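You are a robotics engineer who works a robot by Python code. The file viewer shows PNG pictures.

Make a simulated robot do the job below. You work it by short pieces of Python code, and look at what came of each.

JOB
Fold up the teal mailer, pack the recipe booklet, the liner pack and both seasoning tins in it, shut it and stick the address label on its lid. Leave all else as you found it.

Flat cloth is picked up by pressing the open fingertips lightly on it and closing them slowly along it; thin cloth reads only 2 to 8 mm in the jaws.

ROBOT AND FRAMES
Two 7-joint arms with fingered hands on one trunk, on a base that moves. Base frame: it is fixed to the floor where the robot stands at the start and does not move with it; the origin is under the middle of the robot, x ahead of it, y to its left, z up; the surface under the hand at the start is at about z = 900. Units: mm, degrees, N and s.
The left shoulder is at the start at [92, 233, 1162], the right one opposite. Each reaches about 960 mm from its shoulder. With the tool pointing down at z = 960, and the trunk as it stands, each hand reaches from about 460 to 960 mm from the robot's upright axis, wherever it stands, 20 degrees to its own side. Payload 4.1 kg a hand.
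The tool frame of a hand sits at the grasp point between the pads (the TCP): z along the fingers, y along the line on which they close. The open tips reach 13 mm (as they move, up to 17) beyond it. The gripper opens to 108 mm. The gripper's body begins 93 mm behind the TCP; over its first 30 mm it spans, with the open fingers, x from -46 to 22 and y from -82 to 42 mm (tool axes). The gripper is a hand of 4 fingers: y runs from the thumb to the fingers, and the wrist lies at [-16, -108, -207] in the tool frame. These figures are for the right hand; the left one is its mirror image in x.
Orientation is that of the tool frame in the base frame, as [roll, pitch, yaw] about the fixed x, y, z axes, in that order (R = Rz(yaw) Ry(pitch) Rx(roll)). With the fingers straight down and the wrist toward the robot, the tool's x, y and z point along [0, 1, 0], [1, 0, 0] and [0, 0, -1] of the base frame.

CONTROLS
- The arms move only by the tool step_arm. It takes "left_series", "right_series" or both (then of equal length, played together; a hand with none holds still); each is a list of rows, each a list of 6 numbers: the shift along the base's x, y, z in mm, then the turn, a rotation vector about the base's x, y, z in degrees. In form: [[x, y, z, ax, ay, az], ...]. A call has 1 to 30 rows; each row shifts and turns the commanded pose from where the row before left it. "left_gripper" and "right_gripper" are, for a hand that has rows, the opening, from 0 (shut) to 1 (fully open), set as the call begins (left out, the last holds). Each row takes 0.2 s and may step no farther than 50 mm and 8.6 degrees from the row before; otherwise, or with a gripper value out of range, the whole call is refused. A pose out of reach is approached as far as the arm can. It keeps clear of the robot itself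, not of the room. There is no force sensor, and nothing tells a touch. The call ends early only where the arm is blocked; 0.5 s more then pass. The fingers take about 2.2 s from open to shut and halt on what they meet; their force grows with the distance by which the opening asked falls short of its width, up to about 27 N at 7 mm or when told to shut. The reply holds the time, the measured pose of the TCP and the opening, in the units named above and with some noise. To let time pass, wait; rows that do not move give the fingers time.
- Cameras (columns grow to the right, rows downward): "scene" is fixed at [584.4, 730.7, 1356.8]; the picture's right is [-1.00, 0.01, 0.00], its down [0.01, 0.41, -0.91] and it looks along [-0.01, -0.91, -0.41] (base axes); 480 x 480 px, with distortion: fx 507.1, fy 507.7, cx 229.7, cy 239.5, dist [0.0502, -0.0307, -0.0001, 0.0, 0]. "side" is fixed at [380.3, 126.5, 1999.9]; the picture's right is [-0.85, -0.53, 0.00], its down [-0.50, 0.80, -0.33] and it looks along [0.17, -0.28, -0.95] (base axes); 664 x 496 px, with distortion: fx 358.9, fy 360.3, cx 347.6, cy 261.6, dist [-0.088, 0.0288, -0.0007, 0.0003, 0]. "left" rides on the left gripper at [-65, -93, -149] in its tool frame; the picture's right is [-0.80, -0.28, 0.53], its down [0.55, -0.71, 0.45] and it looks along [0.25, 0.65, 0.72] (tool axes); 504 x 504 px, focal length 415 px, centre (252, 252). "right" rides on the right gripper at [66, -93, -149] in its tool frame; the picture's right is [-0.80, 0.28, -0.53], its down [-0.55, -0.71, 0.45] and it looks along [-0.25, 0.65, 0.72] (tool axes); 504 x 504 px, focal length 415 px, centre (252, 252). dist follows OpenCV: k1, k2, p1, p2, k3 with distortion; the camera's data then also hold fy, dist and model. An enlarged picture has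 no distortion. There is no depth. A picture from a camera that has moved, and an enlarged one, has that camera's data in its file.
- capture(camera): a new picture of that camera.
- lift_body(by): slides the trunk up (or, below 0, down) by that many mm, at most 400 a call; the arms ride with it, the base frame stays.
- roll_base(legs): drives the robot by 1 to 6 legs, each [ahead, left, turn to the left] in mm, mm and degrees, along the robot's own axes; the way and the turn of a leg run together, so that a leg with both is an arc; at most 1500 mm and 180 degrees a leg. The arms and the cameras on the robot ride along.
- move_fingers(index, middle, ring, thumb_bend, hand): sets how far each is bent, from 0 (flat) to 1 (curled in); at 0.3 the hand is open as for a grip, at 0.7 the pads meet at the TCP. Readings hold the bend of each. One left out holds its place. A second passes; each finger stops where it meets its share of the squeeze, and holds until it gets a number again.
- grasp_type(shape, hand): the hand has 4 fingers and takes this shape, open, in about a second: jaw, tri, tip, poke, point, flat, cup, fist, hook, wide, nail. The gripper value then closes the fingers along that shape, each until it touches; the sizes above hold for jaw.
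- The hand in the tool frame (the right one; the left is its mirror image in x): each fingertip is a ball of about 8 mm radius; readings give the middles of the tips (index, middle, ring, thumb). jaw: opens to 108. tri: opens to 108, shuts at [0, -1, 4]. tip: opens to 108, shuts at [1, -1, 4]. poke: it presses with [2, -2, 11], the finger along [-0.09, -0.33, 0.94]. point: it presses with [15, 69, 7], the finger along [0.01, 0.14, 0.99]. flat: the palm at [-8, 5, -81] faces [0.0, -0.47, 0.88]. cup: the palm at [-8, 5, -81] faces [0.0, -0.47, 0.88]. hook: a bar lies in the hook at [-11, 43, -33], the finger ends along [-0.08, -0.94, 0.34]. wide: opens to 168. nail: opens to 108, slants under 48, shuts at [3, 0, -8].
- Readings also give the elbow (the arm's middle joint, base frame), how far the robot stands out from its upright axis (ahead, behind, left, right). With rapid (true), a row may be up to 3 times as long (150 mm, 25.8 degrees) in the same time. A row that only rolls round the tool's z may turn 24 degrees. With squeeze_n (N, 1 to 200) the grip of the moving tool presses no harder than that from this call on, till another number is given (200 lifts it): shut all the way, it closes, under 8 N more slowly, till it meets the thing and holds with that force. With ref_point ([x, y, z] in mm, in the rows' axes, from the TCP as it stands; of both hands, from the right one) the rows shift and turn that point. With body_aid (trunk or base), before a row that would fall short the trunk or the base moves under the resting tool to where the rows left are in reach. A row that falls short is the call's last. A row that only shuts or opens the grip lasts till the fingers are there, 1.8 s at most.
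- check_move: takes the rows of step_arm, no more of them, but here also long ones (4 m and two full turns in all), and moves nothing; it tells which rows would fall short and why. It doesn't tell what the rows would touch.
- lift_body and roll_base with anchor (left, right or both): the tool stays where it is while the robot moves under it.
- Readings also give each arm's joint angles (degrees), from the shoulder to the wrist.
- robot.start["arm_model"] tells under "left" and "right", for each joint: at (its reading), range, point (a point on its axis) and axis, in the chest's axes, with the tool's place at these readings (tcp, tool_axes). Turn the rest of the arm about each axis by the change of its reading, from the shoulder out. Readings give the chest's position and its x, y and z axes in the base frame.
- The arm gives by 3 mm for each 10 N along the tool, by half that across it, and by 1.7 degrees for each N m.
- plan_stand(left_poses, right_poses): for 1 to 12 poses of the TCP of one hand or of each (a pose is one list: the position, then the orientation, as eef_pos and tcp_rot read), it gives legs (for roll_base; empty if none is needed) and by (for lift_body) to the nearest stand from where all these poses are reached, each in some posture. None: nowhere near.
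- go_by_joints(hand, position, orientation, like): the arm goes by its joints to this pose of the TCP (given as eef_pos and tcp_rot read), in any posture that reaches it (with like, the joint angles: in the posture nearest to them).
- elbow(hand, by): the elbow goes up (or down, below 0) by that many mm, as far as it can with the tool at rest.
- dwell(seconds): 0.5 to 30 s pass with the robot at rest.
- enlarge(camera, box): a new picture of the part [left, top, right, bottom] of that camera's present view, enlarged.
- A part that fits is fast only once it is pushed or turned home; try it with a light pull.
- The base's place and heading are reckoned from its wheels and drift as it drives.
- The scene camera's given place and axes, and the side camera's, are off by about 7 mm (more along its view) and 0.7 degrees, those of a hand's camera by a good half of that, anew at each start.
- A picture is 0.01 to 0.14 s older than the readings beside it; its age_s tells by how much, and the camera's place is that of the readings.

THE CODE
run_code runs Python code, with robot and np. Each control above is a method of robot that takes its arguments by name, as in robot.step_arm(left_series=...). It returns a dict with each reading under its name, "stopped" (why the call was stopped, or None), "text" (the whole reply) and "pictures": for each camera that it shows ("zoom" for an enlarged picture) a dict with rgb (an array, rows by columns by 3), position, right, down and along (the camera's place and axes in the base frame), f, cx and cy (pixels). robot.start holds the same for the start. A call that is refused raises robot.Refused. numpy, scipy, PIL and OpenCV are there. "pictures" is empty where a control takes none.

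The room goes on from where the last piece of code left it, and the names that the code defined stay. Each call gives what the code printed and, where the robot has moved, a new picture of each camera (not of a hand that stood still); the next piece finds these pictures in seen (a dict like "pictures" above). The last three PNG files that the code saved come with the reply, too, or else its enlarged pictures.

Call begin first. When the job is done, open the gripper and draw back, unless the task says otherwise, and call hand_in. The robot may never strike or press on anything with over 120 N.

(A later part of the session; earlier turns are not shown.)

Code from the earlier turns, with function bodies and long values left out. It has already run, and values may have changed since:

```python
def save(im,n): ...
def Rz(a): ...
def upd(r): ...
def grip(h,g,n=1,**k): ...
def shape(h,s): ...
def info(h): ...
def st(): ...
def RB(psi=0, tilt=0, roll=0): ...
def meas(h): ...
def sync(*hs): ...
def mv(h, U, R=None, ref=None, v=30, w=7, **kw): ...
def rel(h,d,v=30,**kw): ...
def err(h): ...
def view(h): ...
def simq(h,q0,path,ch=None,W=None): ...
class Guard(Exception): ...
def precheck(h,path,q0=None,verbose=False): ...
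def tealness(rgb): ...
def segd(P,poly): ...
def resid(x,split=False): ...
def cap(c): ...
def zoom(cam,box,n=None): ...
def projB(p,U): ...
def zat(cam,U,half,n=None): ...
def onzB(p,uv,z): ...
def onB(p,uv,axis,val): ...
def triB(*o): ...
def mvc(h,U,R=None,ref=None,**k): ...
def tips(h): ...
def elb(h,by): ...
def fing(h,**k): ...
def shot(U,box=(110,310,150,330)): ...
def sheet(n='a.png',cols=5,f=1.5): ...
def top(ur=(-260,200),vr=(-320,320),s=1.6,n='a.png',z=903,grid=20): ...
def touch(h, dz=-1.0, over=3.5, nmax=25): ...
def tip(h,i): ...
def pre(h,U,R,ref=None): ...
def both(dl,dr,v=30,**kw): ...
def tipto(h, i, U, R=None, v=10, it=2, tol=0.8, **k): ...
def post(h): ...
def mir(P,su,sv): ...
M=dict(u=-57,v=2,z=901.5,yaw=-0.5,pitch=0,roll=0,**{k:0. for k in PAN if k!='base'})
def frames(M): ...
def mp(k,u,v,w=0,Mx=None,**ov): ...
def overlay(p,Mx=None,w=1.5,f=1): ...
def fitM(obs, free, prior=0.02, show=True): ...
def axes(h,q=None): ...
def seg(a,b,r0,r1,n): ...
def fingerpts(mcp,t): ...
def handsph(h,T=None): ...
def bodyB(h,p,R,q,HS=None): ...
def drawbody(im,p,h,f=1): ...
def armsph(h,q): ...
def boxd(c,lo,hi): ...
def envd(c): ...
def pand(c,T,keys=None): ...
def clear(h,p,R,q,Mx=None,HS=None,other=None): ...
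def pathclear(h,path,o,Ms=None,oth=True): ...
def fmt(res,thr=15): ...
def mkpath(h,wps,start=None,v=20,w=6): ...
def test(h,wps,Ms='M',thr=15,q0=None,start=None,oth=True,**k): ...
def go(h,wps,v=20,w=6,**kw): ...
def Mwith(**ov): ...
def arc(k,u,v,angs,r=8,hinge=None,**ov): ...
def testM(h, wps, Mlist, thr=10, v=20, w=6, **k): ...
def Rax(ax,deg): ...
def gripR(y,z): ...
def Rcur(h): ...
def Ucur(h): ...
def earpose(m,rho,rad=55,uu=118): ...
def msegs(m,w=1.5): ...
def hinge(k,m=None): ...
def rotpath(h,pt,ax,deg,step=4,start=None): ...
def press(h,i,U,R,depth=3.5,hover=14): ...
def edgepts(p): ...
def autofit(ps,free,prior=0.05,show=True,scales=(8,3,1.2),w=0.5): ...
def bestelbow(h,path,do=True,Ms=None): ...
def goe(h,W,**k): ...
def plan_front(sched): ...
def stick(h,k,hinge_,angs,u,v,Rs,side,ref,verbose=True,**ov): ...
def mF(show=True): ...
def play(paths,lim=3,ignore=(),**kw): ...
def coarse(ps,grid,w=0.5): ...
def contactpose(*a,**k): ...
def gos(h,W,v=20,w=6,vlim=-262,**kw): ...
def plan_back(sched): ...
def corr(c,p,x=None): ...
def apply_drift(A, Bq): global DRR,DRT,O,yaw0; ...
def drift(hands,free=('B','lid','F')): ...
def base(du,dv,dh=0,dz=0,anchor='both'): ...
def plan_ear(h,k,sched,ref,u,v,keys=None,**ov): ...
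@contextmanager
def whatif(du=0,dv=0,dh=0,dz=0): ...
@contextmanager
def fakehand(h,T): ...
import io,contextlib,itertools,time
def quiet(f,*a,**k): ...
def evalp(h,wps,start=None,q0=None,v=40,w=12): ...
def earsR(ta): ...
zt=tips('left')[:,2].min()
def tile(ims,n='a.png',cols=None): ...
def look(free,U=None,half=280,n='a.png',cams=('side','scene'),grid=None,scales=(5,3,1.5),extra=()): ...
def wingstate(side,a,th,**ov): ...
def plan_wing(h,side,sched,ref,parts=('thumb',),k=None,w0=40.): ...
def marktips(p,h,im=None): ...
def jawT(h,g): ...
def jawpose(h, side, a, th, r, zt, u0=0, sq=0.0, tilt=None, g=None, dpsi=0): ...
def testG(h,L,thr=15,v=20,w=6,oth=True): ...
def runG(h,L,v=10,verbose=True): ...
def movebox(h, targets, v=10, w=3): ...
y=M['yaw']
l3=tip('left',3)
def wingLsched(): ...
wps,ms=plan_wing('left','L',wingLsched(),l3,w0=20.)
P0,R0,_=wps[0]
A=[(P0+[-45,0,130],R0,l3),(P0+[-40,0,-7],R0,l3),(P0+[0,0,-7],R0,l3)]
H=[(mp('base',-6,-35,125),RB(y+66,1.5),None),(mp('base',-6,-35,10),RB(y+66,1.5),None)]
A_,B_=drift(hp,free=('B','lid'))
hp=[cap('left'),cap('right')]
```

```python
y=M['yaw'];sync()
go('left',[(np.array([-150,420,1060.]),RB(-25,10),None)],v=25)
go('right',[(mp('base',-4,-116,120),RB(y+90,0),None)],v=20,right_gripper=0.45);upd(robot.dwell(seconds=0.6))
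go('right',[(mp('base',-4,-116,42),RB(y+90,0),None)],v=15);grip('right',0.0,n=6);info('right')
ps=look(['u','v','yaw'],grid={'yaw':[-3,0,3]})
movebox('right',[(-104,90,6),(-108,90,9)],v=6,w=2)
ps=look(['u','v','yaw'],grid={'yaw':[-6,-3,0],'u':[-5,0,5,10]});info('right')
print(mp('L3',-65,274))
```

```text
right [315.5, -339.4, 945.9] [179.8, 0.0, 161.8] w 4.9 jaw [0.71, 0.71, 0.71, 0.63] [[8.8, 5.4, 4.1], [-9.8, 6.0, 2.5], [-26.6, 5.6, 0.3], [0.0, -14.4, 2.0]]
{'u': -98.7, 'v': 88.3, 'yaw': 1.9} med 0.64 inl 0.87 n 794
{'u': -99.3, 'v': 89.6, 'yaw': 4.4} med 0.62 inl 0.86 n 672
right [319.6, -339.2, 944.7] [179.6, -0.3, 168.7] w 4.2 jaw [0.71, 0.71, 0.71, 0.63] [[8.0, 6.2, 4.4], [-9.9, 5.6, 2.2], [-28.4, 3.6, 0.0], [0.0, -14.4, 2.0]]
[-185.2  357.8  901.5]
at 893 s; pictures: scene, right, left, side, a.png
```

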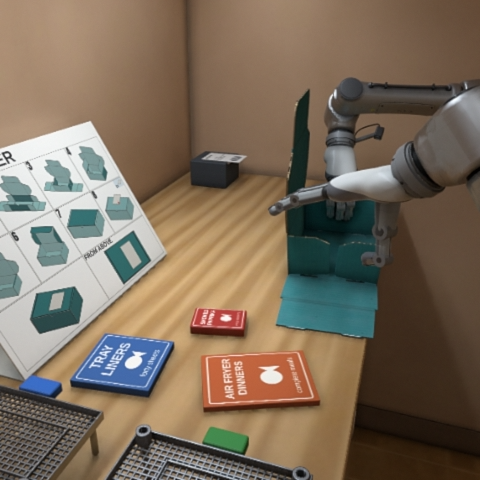

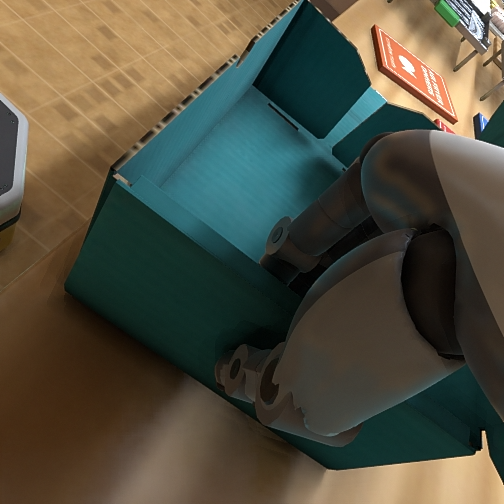

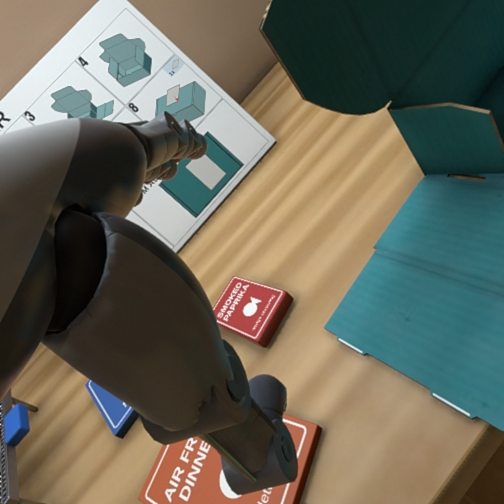

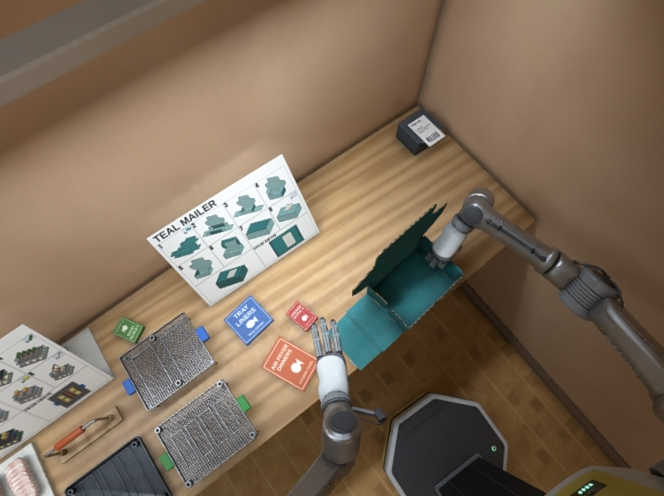

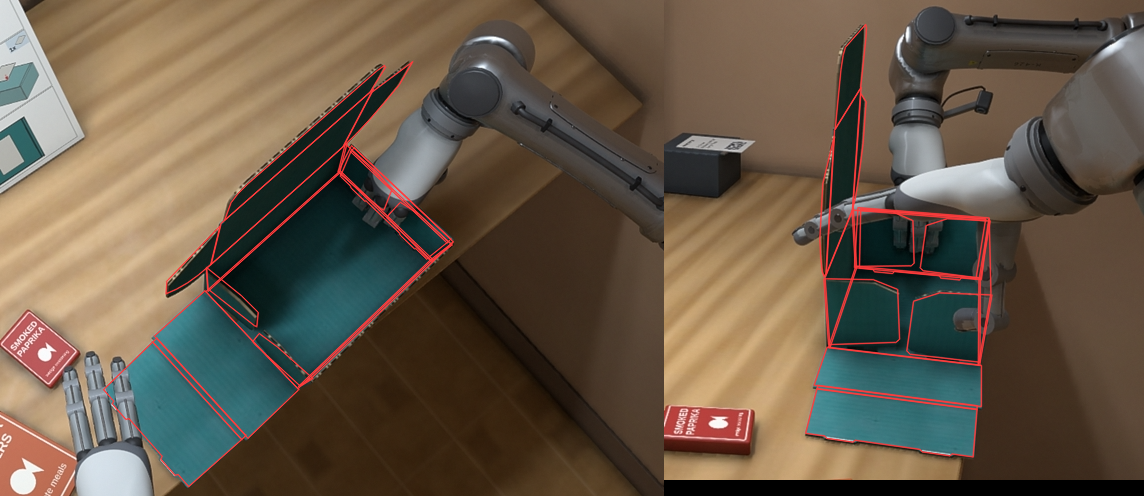

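```python
rel('right',[0,0,1.5],v=3)
movebox('right',[(-117,90,8.5)],v=5,w=2)
ps=look(['u','v','yaw'],grid={'yaw':[-6,-4,-2,0],'u':[-5,0,5,10]});print(mp('L3',-65,274))
grip('right',0.45,n=5)
ps=look(['u','v','yaw'],grid={'yaw':[-4,-2,0],'u':[-5,0,5,10]},extra=('left',));print(mp('L3',-65,274))
```

```text
{'u': -117.0, 'v': 89.2, 'yaw': 8.4} med 0.65 inl 0.84 n 652
[-221.1  350.9  901.5]
{'u': -117.0, 'v': 89.6, 'yaw': 8.4} med 0.72 inl 0.84 n 899
[-221.4  351.1  901.5]
at 898 s; pictures: scene, right, side, a.png
```

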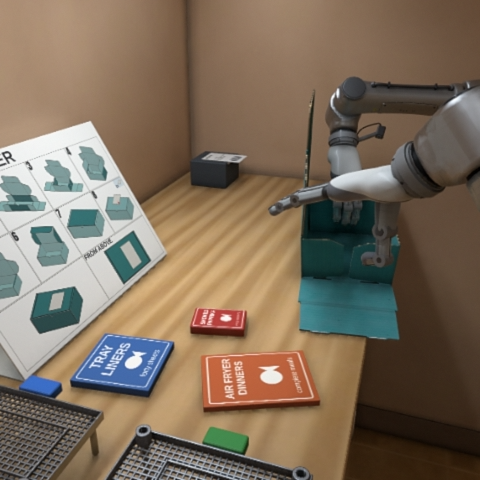

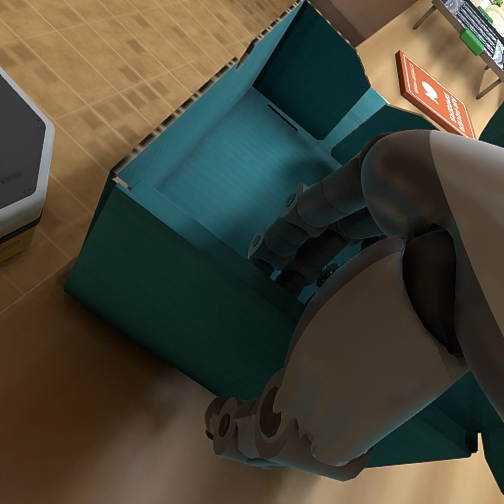

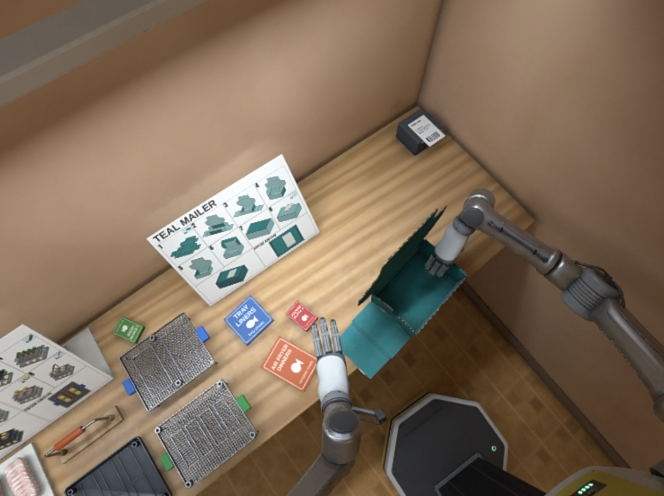

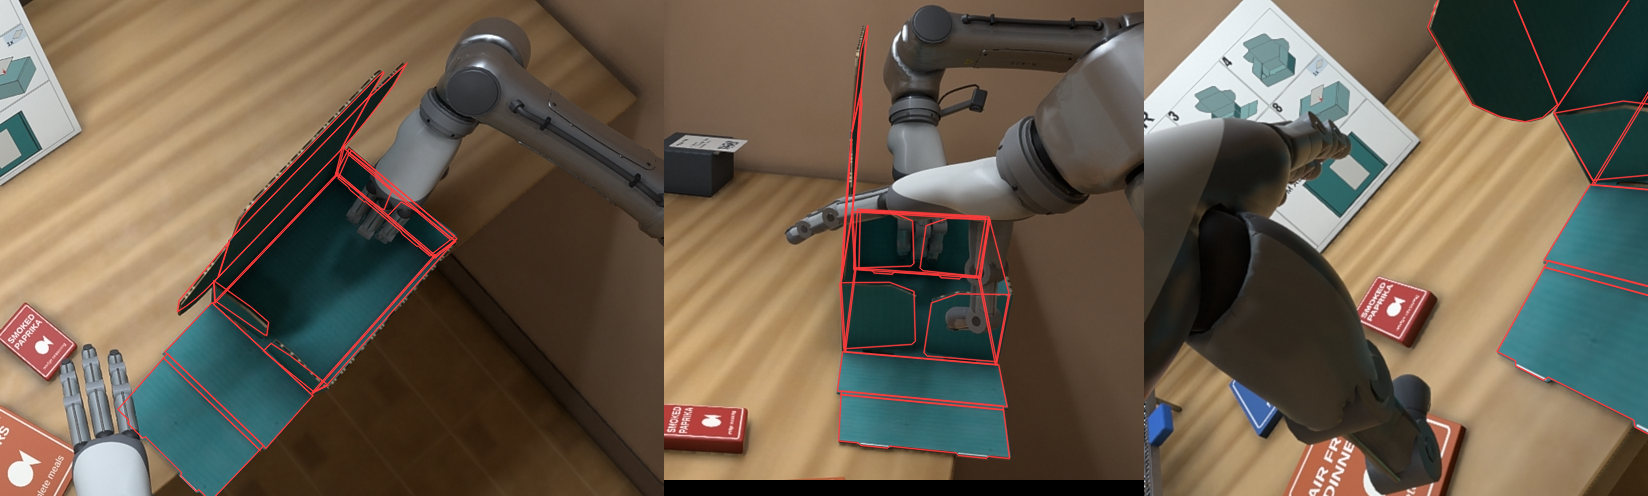

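```python
y=M['yaw'];sync('right');rel('right',[0,0,80],v=20)
H=[(mp('base',-6,-35,125),RB(y+66,1.5),None),(mp('base',-6,-35,26),RB(y+66,1.5),None)]
go('right',H[:1],v=20,right_gripper=1.0);upd(robot.dwell(seconds=0.8));test('right',H[1:],thr=20)
go('right',H[1:],v=20);sync('right');zt=tips('right')[:,2].min();rel('right',[0,0,-(zt-911)-8],v=6);print(tips('right'),err('right'))
ps=look(['u','v','yaw','B','lid','BL','FL','F'],extra=('left','right'));y=M['yaw']
l3=tip('left',3)
wps,ms=plan_wing('left','L',wingLsched(),l3,w0=20.)
P0,R0,_=wps[0]
A=[(P0+[-40,0,130],R0,l3),(P0+[-35,0,-7],R0,l3),(P0+[0,0,-7],R0,l3)]
path,o=testM('left',A+wps,[Mwith()]*3+ms,thr=25)
for i,(q,e,b) in enumerate(o):
    if i%5==0: print(i,np.round(q),round(e,1),np.round(b[3]),np.round(b[5]))
```

```text
right marg 36 err 0.0 vmin -158 elbclr 194 q [ 31.7  28.9 -28.3  83.3  69.3 -72.4 -50.8] elb [-467.3 -138.1 1141.3]
   n 5 thumb-R3:9@4 thumb-R2:9@1 thumb-base:12@4 thumb-FR:14@2 mid-base:14@4 idx-base:15@4 thumb-table:15@4 thumb-R1:16@4 mid-table:17@4 idx-table:18@4 ring-base:19@4
[[-109.9  120.7  911. ]
 [ -93.5  116.4  910.9]
 [ -74.3  111.9  914.7]
 [-126.8   -1.2  909.3]] (array([2.4, 1.6, 5.6]), array([ 0.1, -0.3, -0.1]))
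{'u': -115.3, 'v': 89.4, 'yaw': 8.8, 'B': 86.0, 'lid': 4.3, 'BL': 95.8, 'FL': 87.4, 'F': 84.8} med 0.59 inl 0.78 n 1012
0 0 [-221.5  350.2  892. ] thumb-L3 -9
8 7 [-221.4  349.6  921.9] thumb-L3 -9
20 17 [-219.5  337.3  964.3] thumb-L3 -10
33 22 [-216.2  315.9  998.7] thumb-L3 -10
48 24 [-211.4  285.2 1027.4] thumb-L3 -10
63 26 [-205.6  248.  1046.5] thumb-L3 -10
77 28 [-199.7  209.6 1054.4] thumb-L3 -10
89 32 [-194.1  173.7 1052.1] thumb-L3 -11
90 50 [-189.1  154.5 1042.1] thumb-L3 -13
90 70 [-183.8  139.9 1026.5] thumb-L3 -15
90 92 [-180.2  129.9 1004.4] thumb-L3 -17
left marg 8 err 0.2 vmin 118 elbclr 191 q [  63.5    7.7 -102.5   88.5    0.8 -103.6  123.1] elb [-310.   438.5 1230.7]
   n 41 thumb-L3:-0@32 thumb-F:3@40 mid-DL:9@30 mid-L3:11@19 idx-L3:12@22 mid-lid:12@34 ring-DL:19@32 idx-DL:20@28 mid-tuck:22@34 idx-lid:23@33 ring-lid:23@36 ring-L3:25@19
0 [  67.   65. -107.  125.   -2.  -53.  105.] 0.0 [-363.  769. 1388.] [-294.  475. 1236.]
5 [  57.   45. -105.  129.   -7.  -99.  120.] 0.0 [-335.  686. 1274.] [-390.  365. 1187.]
10 [  50.   37. -108.  115.  -12. -100.  127.] 0.0 [-350.  653. 1215.] [-404.  342. 1098.]
15 [  49.   34. -109.  102.  -12.  -90.  130.] 0.0 [-352.  637. 1201.] [-367.  342. 1040.]
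20 [  53.   37. -106.  112.   -8.  -96.  126.] 0.0 [-337.  645. 1230.] [-365.  333. 1105.]
25 [  57.   35. -102.  117.   -2. -102.  122.] 0.0 [-316.  621. 1248.] [-360.  297. 1163.]
30 [  61.   28.  -97.  115.    4. -106.  119.] 0.0 [-297.  569. 1256.] [-351.  240. 1201.]
35 [  65.   16.  -96.  102.    6. -106.  119.] 0.0 [-293.  485. 1251.] [-343.  155. 1195.]
40 [  63.    8. -102.   88.    1. -104.  123.] 0.0 [-310.  438. 1231.] [-350.  118. 1132.]
at 906 s; pictures: scene, right, side, a.png
```

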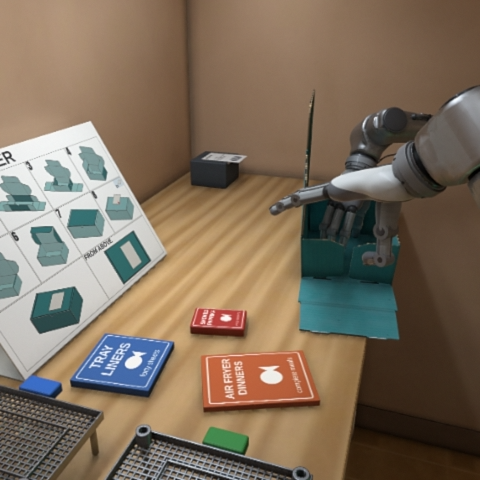

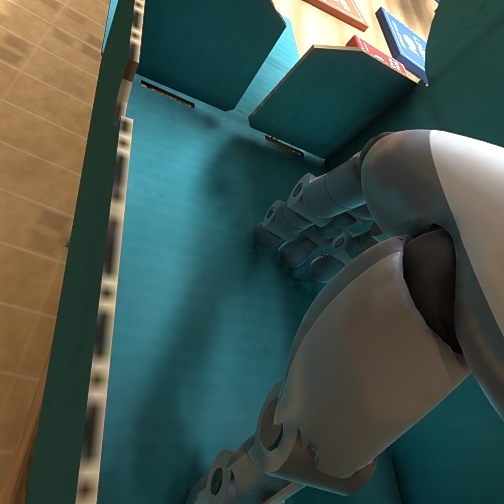

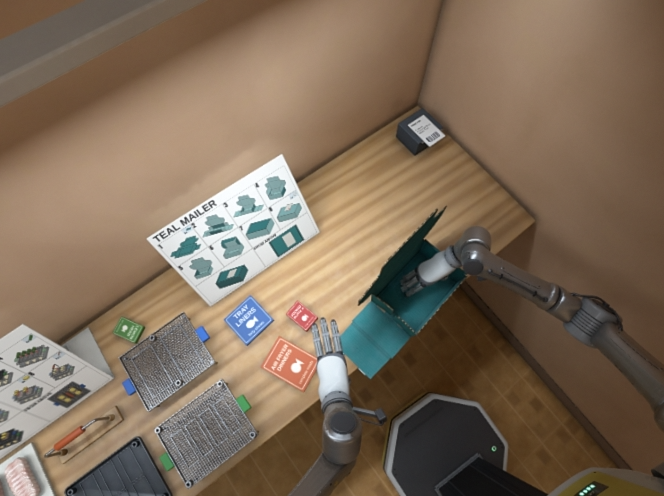

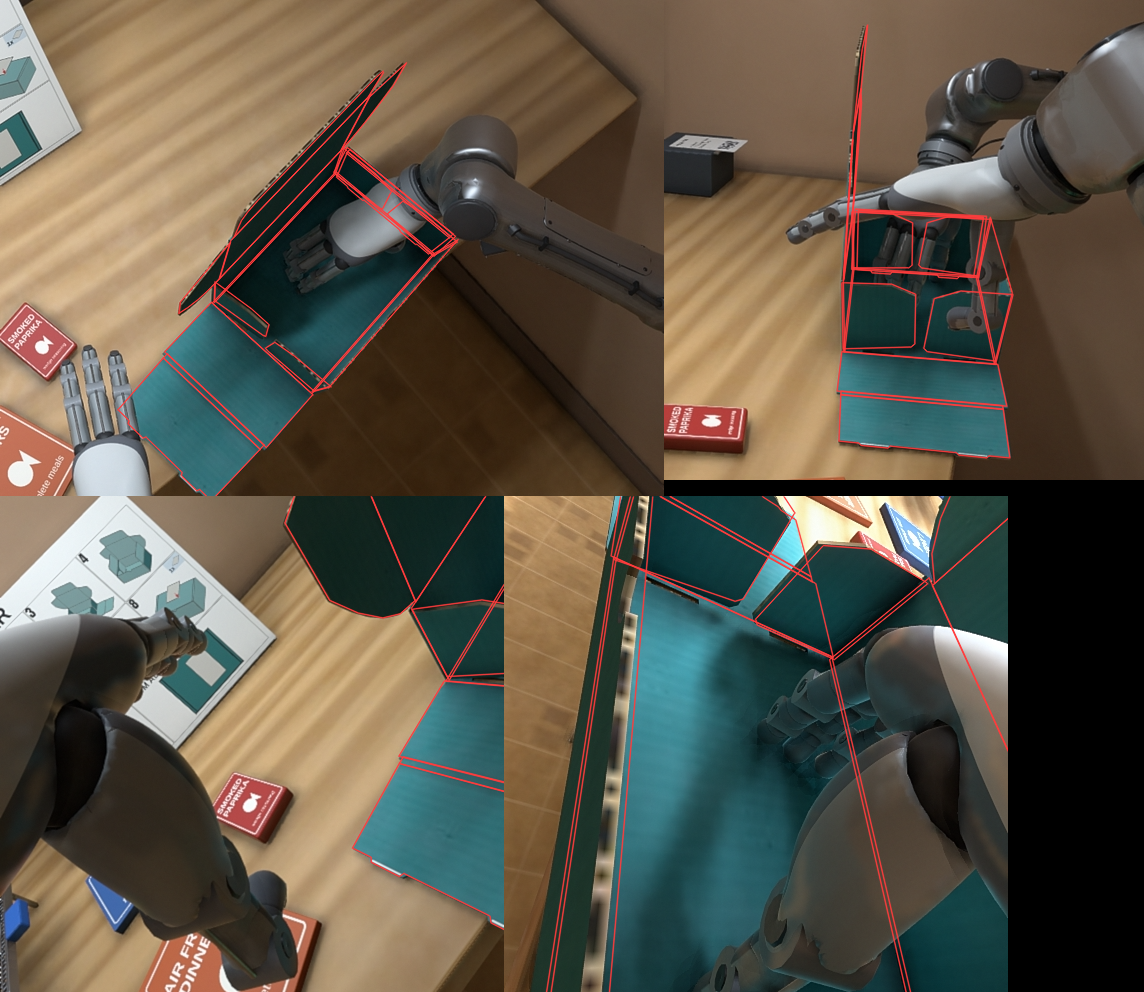

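```python
sched=[(a,th,u,v,-10,ta+2) for a,th,u,v,ps_,ta in wingLsched()]
wps,ms=plan_wing('left','L',sched,l3,w0=20.)
P0,R0,_=wps[0]
A=[(P0+[-40,0,130],R0,l3),(P0+[-35,0,-7],R0,l3),(P0+[0,0,-7],R0,l3)]
path,o=testM('left',A+wps,[Mwith()]*3+ms,thr=25)
go('left',A[:2],v=22);sync('left');go('left',[(P0+[-28,0,-7],R0,l3)],v=10);print(err('left'),tips('left'));st()
path,o=testM('left',A[2:]+wps,[Mwith()]+ms,thr=25)
p1=zat('side',P0,110);p3=cap('left');p2=zat('scene',P0,110)
tile([marktips(p,'left') for p in (p1,p2,p3)],'b.png')
```

```text
0 0 [-221.5  350.2  892. ] thumb-L3 -10
8 7 [-221.4  349.6  921.9] thumb-L3 -9
20 17 [-219.5  337.3  964.3] thumb-L3 -10
33 22 [-216.1  315.7  998.8] thumb-L3 -9
48 24 [-211.3  284.7 1027.5] thumb-L3 -9
63 26 [-205.5  247.2 1046.5] thumb-L3 -10
77 28 [-199.5  208.7 1054.1] thumb-L3 -10
89 32 [-194.   172.8 1051.6] thumb-L3 -10
90 50 [-189.   153.7 1041.1] thumb-L3 -11
90 70 [-183.8  139.8 1026.2] thumb-L3 -15
90 92 [-180.2  129.9 1005.7] thumb-L3 -18
left marg 15 err 0.0 vmin 146 elbclr 194 q [  62.    11.5 -103.    91.5   -8.1  -96.1  118.9] elb [-308.1  466.1 1226.9]
   n 41 thumb-L3:-0@34 thumb-F:4@40 mid-DL:12@28 mid-lid:14@33 ring-L3:14@19 mid-L3:16@22 ring-DL:18@31 ring-lid:20@34 mid-tuck:21@33 idx-L3:21@25
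(array([ 1.5,  1. , -1.9]), array([-0. , -0.1, -0.1])) [[-131.4  333.3  953.6]
 [-119.4  357.4  953.1]
 [-128.7  381.1  954.1]
 [-248.   351.3  883. ]]
left B [-215.   348.2  887.5] [155.9, 0.0, 68.2] q [46.2, 37.3, -110.8, 103.9, -23.5, -85.2, 127.4] elbB [-369.   659.4 1199.1]
right B [-118.2   57.8  913.3] [178.4, 0.4, 144.2] q [31.2, 28.5, -29.6, 82.6, 68.8, -70.6, -51.6] elbB [-470.9 -137.3 1136.8]
t 912.2 stopped None robot [-181.7, 162.0, -24.6] chest [-181.2, 160.2, 1412.3] out [690.0, 289.0, 495.0, 471.0]
left marg 17 err 0.0 vmin 146 elbclr 202 q [  62.    11.5 -103.2   91.4   -8.1  -96.   119.1] elb [-308.2  465.7 1228.1]
   n 27 thumb-L3:-0@20 thumb-F:4@26 mid-DL:12@14 mid-lid:14@19 ring-L3:14@5 mid-L3:16@8 ring-DL:18@17 ring-lid:20@20 mid-tuck:21@19 idx-L3:21@11
at 913 s; pictures: scene, left, side, b.png
```

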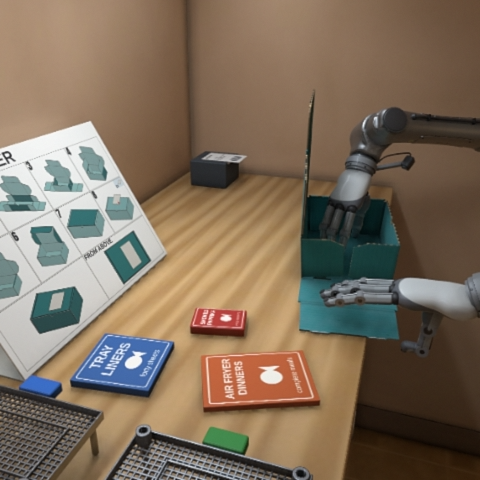

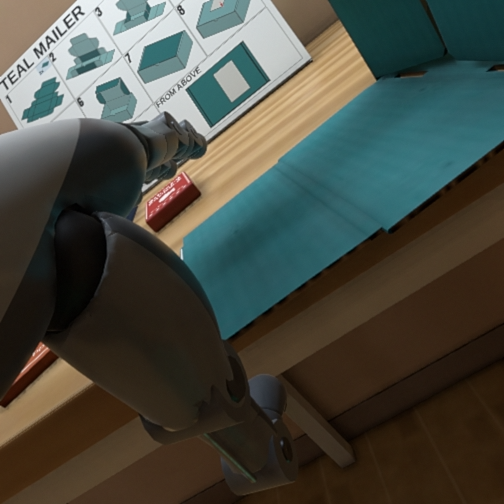

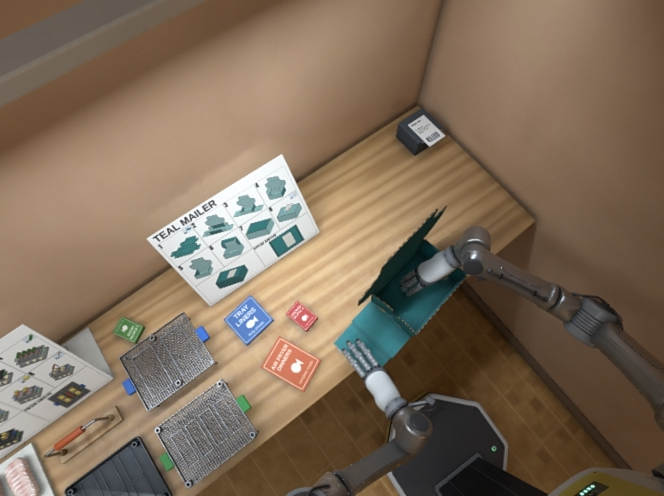

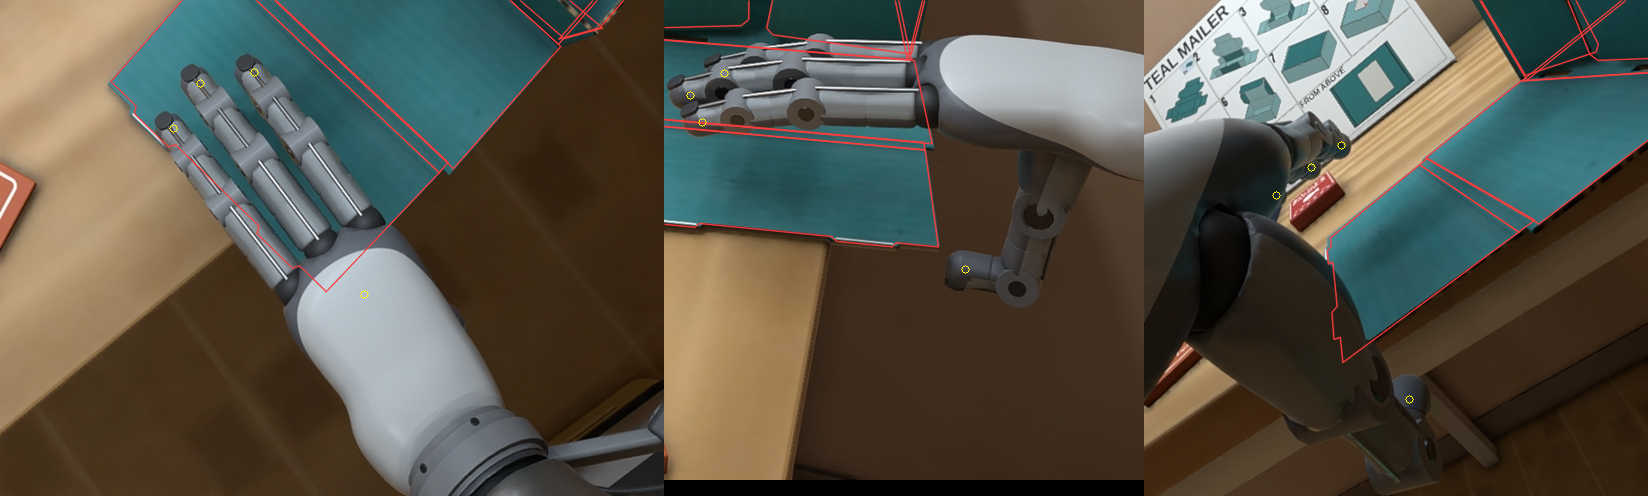

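```python
go('left',A[2:],v=8);go('left',wps[:4],v=10);print(err('left'))
M.update({k:ms[3][k] for k in('L1','L2','L3')})
p1=zat('scene',mp('base',0,170,60),150)
im=marktips(p1,'left');save(im,'b.png')
go('left',wps[4:8],v=10);print(err('left'))
M.update({k:ms[7][k] for k in('L1','L2','L3')})
ps=look(['u','v','yaw','L1','L2','B'],U=mp('base',0,100,70),half=200,extra=('left','right'))
tile([marktips(p,'left') for p in ps])
```

```text
(array([ 0.6,  1.7, -3.5]), array([-0. , -0.2, -0.1]))
(array([ 2.4,  2. , -1.4]), array([ 0.3,  0.5, -0.1]))
{'u': -115.6, 'v': 94.3, 'yaw': 8.9, 'L1': 89.4, 'L2': 21.2, 'B': 86.1} med 0.59 inl 0.70 n 964
at 926 s; pictures: scene, left, side, b.png, a.png
```

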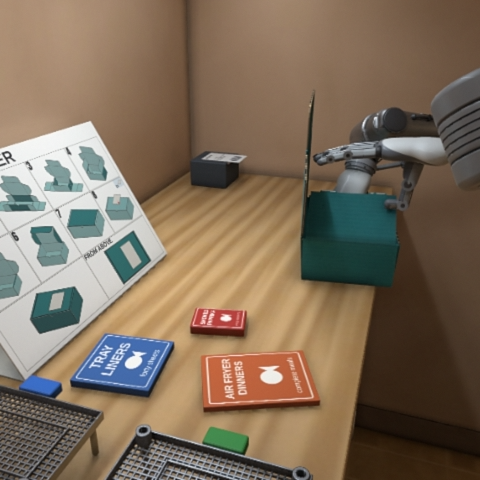

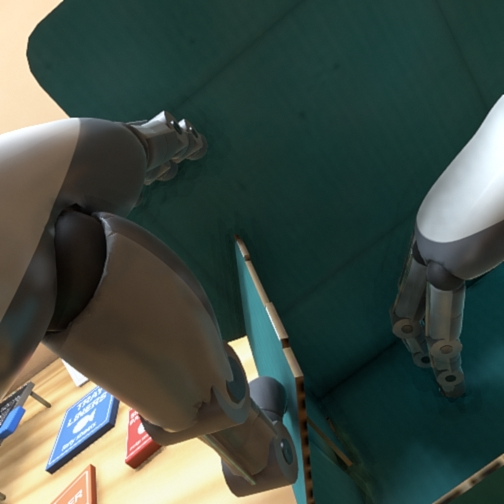

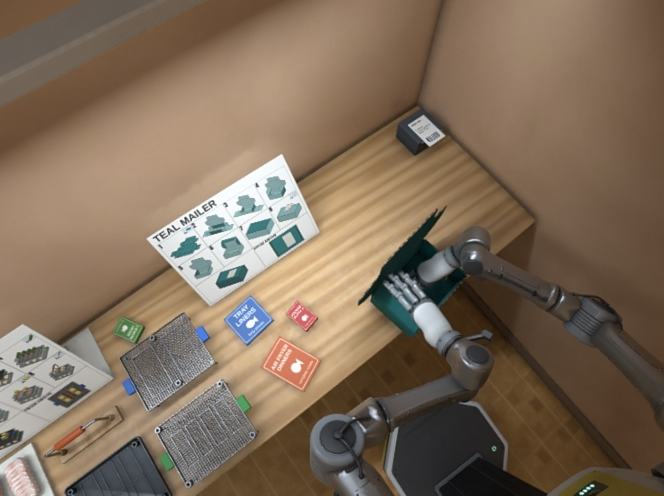

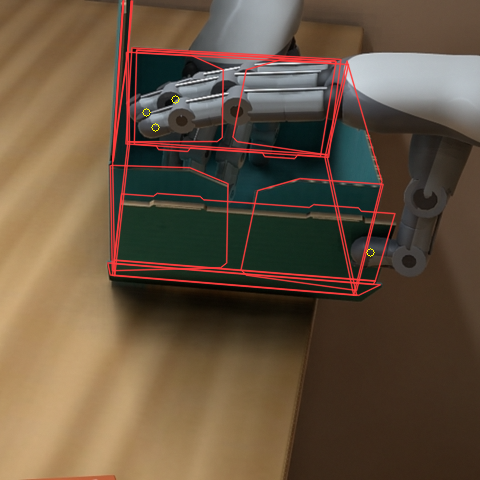

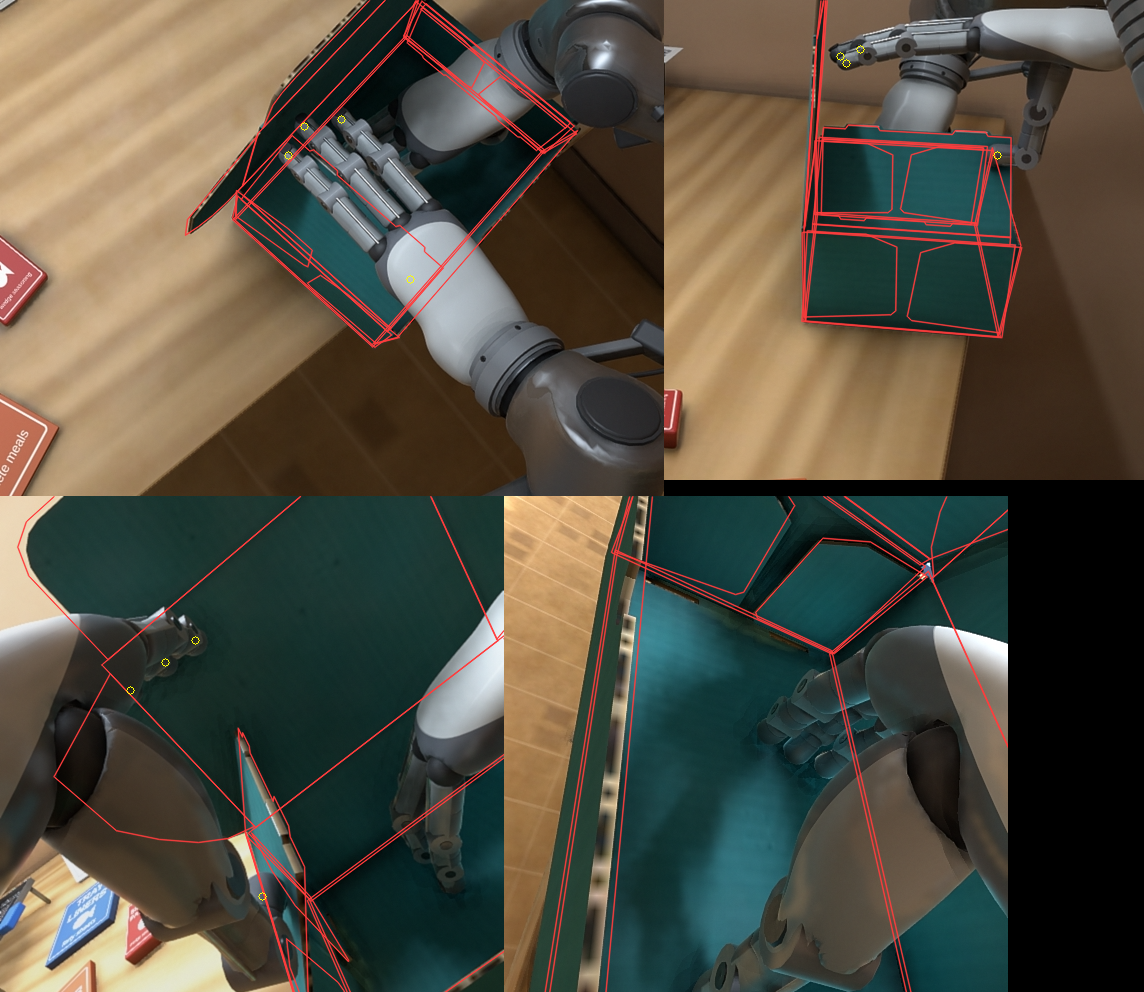

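```python
M.update(u=-115.8,v=89.5,yaw=8.7);y=M['yaw']
go('left',wps[8:],v=8);print(err('left'),tips('left')[3])
M.update({k:ms[-1][k] for k in('L1','L2','L3')})
ps=look([],U=mp('base',0,80,70),half=170,n='b.png')
sched=[(88,80,-59,274,-10,33),(78,70,-61,274,-10,31),(68,58,-63,274,-10,28),(58,46,-65,274,-10,26),(48,36,-65,274,-10,26)]
wb,mb=quiet(plan_wing,'left','L',sched,l3,w0=20.)
go('left',wb,v=12);rel('left',Rz(y)@[-30,15,10],v=15)
M.update(L1=61,L2=33,L3=17)
ps=look(['u','v','yaw','L1','L2','L3'],U=mp('base',0,80,70),half=220,extra=('left','right'),grid={'L1':[-4,0,4],'L2':[-10,-5,0,5,10]})
shape('left','jaw');grip('left',1.0);info('left');st()
```

```text
(array([ 0. ,  0.9, -2. ]), array([ 0.2,  0.3, -0.2])) [-179.7  130.6 1003.2]
{'u': -115.3, 'v': 93.4, 'yaw': 8.9, 'L1': 66.8, 'L2': 36.4, 'L3': 12.3} med 0.67 inl 0.75 n 844
left [320.2, -15.2, 1046.3] [154.3, -0.1, 68.3] w 103.6 jaw [0.31, 0.3, 0.3, 0.31] [[-8.3, 60.5, 4.0], [10.1, 61.9, 4.1], [27.5, 63.3, 0.2], [7.1, -61.5, 2.0]]
left B [-208.1  281.7 1046.3] [154.3, -0.1, 68.3] q [58.6, 35.0, -104.0, 123.7, -10.0, -102.2, 117.1] elbB [-312.2  620.2 1255.7]
right B [-117.    57.4  914.2] [178.3, 0.5, 144.1] q [31.2, 28.5, -29.5, 82.7, 68.9, -70.5, -51.6] elbB [-472.7 -139.  1135.9]
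t 940.2 stopped None robot [-181.7, 162.0, -24.6] chest [-180.4, 160.0, 1412.3] out [690.0, 289.0, 456.0, 471.0]
at 940 s; pictures: scene, left, side, b.png, a.png
```

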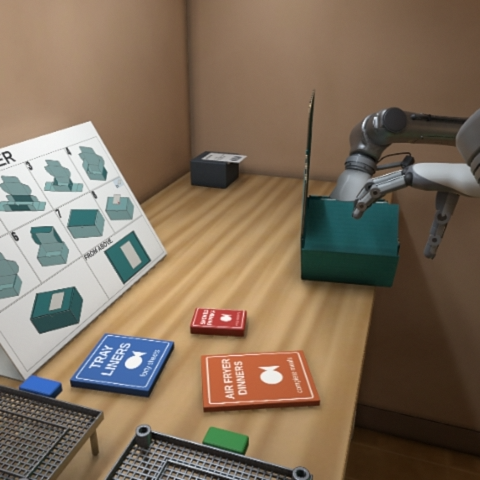

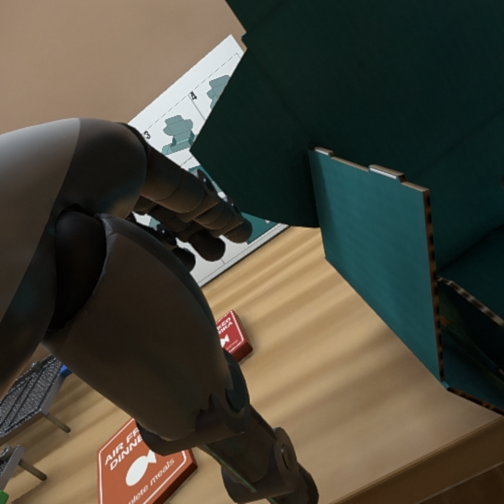

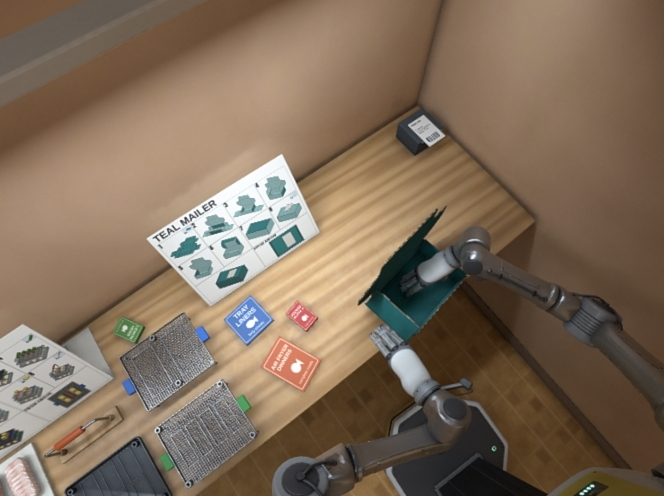

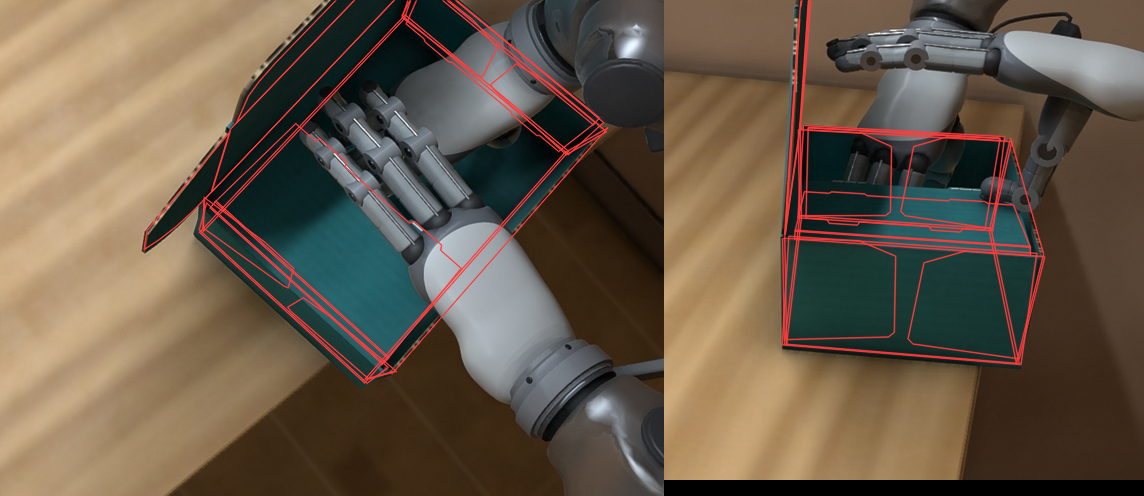

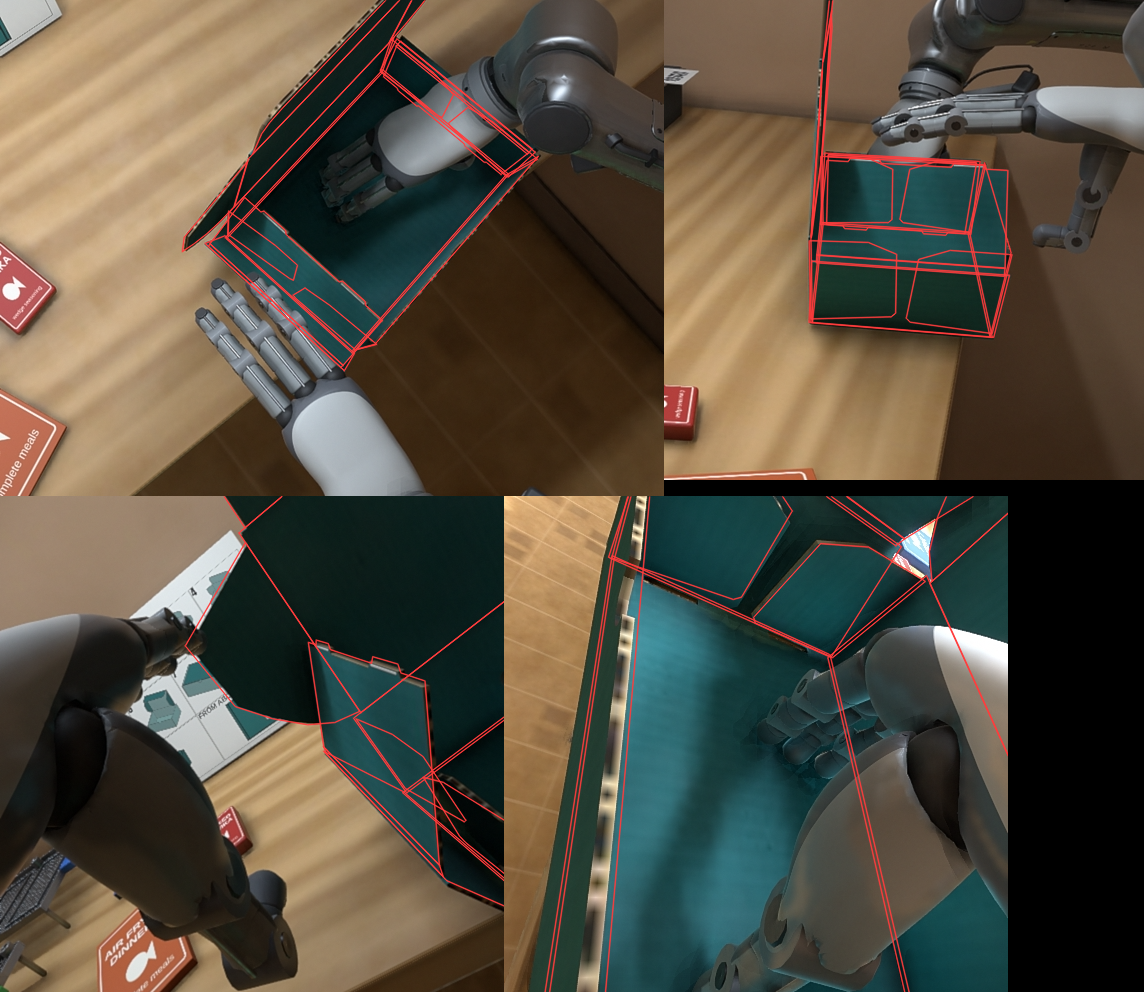

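```python
M.update(v=91.5,u=-115.6,yaw=8.8);y=M['yaw']
S1=[jawpose('left','L',a,th,r,None,tilt=ta,g=1.0) for a,th,r,ta in[(56,46,60,14),(66,50,60,16),(78,56,60,21),(90,64,59,26),(90,78,58,29),(90,92,57,31)]]
S2=[jawpose('left','L',90,92,57,None,tilt=31,g=0.8)]+[jawpose('left','L',90,th,57,zt) for th,zt in[(92,52),(101,50),(110,47),(120,43),(130,39),(140,35),(150,31),(158,29)]]
P0,R0,_=S1[0][0]
A=[((mp('base',-70,250,175),RB(y-40,15),None),1.0,Mwith()),((mp('base',-15,245,170),RB(y-85,12),None),1.0,Mwith()),((P0+Rz(y)@[0,6,15],R0,None),1.0,Mwith())]
testG('left',A+S1+S2)
```

```text
g 1.00 [] marg 12 err 0 vmin 318 [  68.   58. -110.  132.   -9.  -59.  105.] 
g 1.00 [] marg 14 err 0 vmin 409 [  77.   61. -111.  105.  -12.    7.   85.] 
g 1.00 [] marg 39 err 0 vmin 434 [  71.   56. -106.   96.  -11.   15.   80.] 
g 1.00 [14] marg 42 err 0 vmin 428 [  69.   55. -105.   94.  -11.   15.   79.] idx-L3:1@0 mid-L3:1@0 ring-L3:2@0
g 1.00 [16] marg 43 err 0 vmin 403 [  68.   52. -103.   93.  -10.   14.   78.] idx-L3:1@0 mid-L3:1@0 ring-L3:3@0
g 1.00 [21] marg 47 err 0 vmin 378 [ 63.  47. -96.  89.  -9.  14.  75.] idx-L3:1@0 mid-L3:1@0 ring-L3:4@0
g 1.00 [26] marg 53 err 0 vmin 354 [ 56.  41. -90.  83.  -8.  16.  69.] idx-L3:0@0 mid-L3:0@0 ring-L3:4@0
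g 1.00 [29] marg 61 err 0 vmin 352 [ 52.  39. -86.  79.  -8.  18.  65.] idx-L3:1@0 mid-L3:1@0 ring-L3:4@0
g 1.00 [31] marg 59 err 0 vmin 351 [ 49.  36. -83.  76.  -8.  21.  62.] idx-L3:1@0 mid-L3:1@0 ring-L3:4@0
g 0.80 [31] marg 59 err 0 vmin 342 [ 50.  36. -84.  76.  -7.  20.  62.] idx-L3:1@0 mid-L3:1@0 ring-L3:4@0
g 0.64 [31] marg 58 err 0 vmin 335 [ 50.  35. -84.  76.  -7.  20.  63.] idx-L3:1@0 mid-L3:1@0 thumb-L1:1@0 ring-L3:4@0 thumb-FL:6@0 thumb-BL:11@0
g 0.61 [26] marg 58 err 0 vmin 325 [ 55.  35. -89.  76.  -8.  17.  67.] idx-L3:1@0 mid-L3:1@0 thumb-L1:1@0 ring-L3:4@0 thumb-FL:5@0 thumb-BL:11@0
g 0.58 [22] marg 53 err 0 vmin 317 [ 58.  35. -94.  76.  -8.  15.  70.] idx-L3:0@0 mid-L3:0@0 thumb-L1:1@0 ring-L3:3@0 thumb-FL:5@0 thumb-BL:11@0
g 0.54 [19] marg 48 err 0 vmin 310 [ 62.  34. -99.  76.  -8.  13.  74.] thumb-L1:0@0 mid-L3:0@0 idx-L3:1@0 ring-L3:3@0 thumb-FL:4@0 thumb-BL:11@0
g 0.48 [15] marg 44 err 0 vmin 304 [  65.   34. -103.   76.   -7.   12.   77.] thumb-L1:0@0 idx-L3:0@0 mid-L3:1@0 ring-L3:3@0 thumb-FL:4@0 thumb-BL:11@0
g 0.42 [12] marg 40 err 0 vmin 299 [  67.   33. -107.   75.   -7.   11.   79.] thumb-L1:0@0 idx-L3:0@0 mid-L3:0@0 ring-L3:2@0 thumb-FL:3@0 thumb-BL:11@0
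g 0.35 [10] marg 38 err 0 vmin 297 [  69.   32. -109.   75.   -7.   11.   80.] thumb-L1:0@0 mid-L3:1@0 idx-L3:1@0 ring-L3:2@0 thumb-FL:2@0 thumb-BL:11@0
g 0.28 [8] marg 34 err 0 vmin 294 [  71.   31. -113.   75.   -6.   10.   82.] thumb-L1:0@0 idx-L3:0@0 mid-L3:0@0 ring-L3:1@0 thumb-FL:2@0 thumb-BL:11@0
at 940 s; pictures: none, as the robot has not moved
```

```python
go('left',[a[0] for a in A],v=22);sync('left');st()
go('left',[s[0] for s in S1],v=10);print(err('left'));info('left')
M.update({k:S1[-1][2][k] for k in('L1','L2','L3')})
ps=look([],U=mp('base',0,80,70),half=170,extra=('right','left'))
tile([marktips(p,'left') for p in ps])
```

```text
left B [-150.8  321.2 1039.9] [166.2, 0.1, -11.8] q [71.0, 56.6, -106.0, 96.3, -11.0, 14.8, 79.1] elbB [-322.3  717.8 1385.5]
right B [-116.9   57.5  914. ] [178.5, 0.5, 144.1] q [31.1, 28.6, -29.6, 82.9, 68.7, -70.5, -51.4] elbB [-472.7 -139.  1135.9]
t 946.0 stopped None robot [-181.7, 162.0, -24.6] chest [-180.9, 160.4, 1412.2] out [690.0, 289.0, 563.0, 471.0]
(array([0.3, 1.6, 1.2]), array([-0.2, -0.5, -0.2]))
left [363.2, -114.7, 970.1] [148.7, -0.5, -11.9] w 103.8 jaw [0.31, 0.3, 0.3, 0.31] [[-8.5, 62.3, 3.8], [8.7, 62.2, 5.1], [27.5, 63.3, 0.2], [7.1, -61.5, 2.0]]
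at 952 s; pictures: scene, left, side, a.png
```

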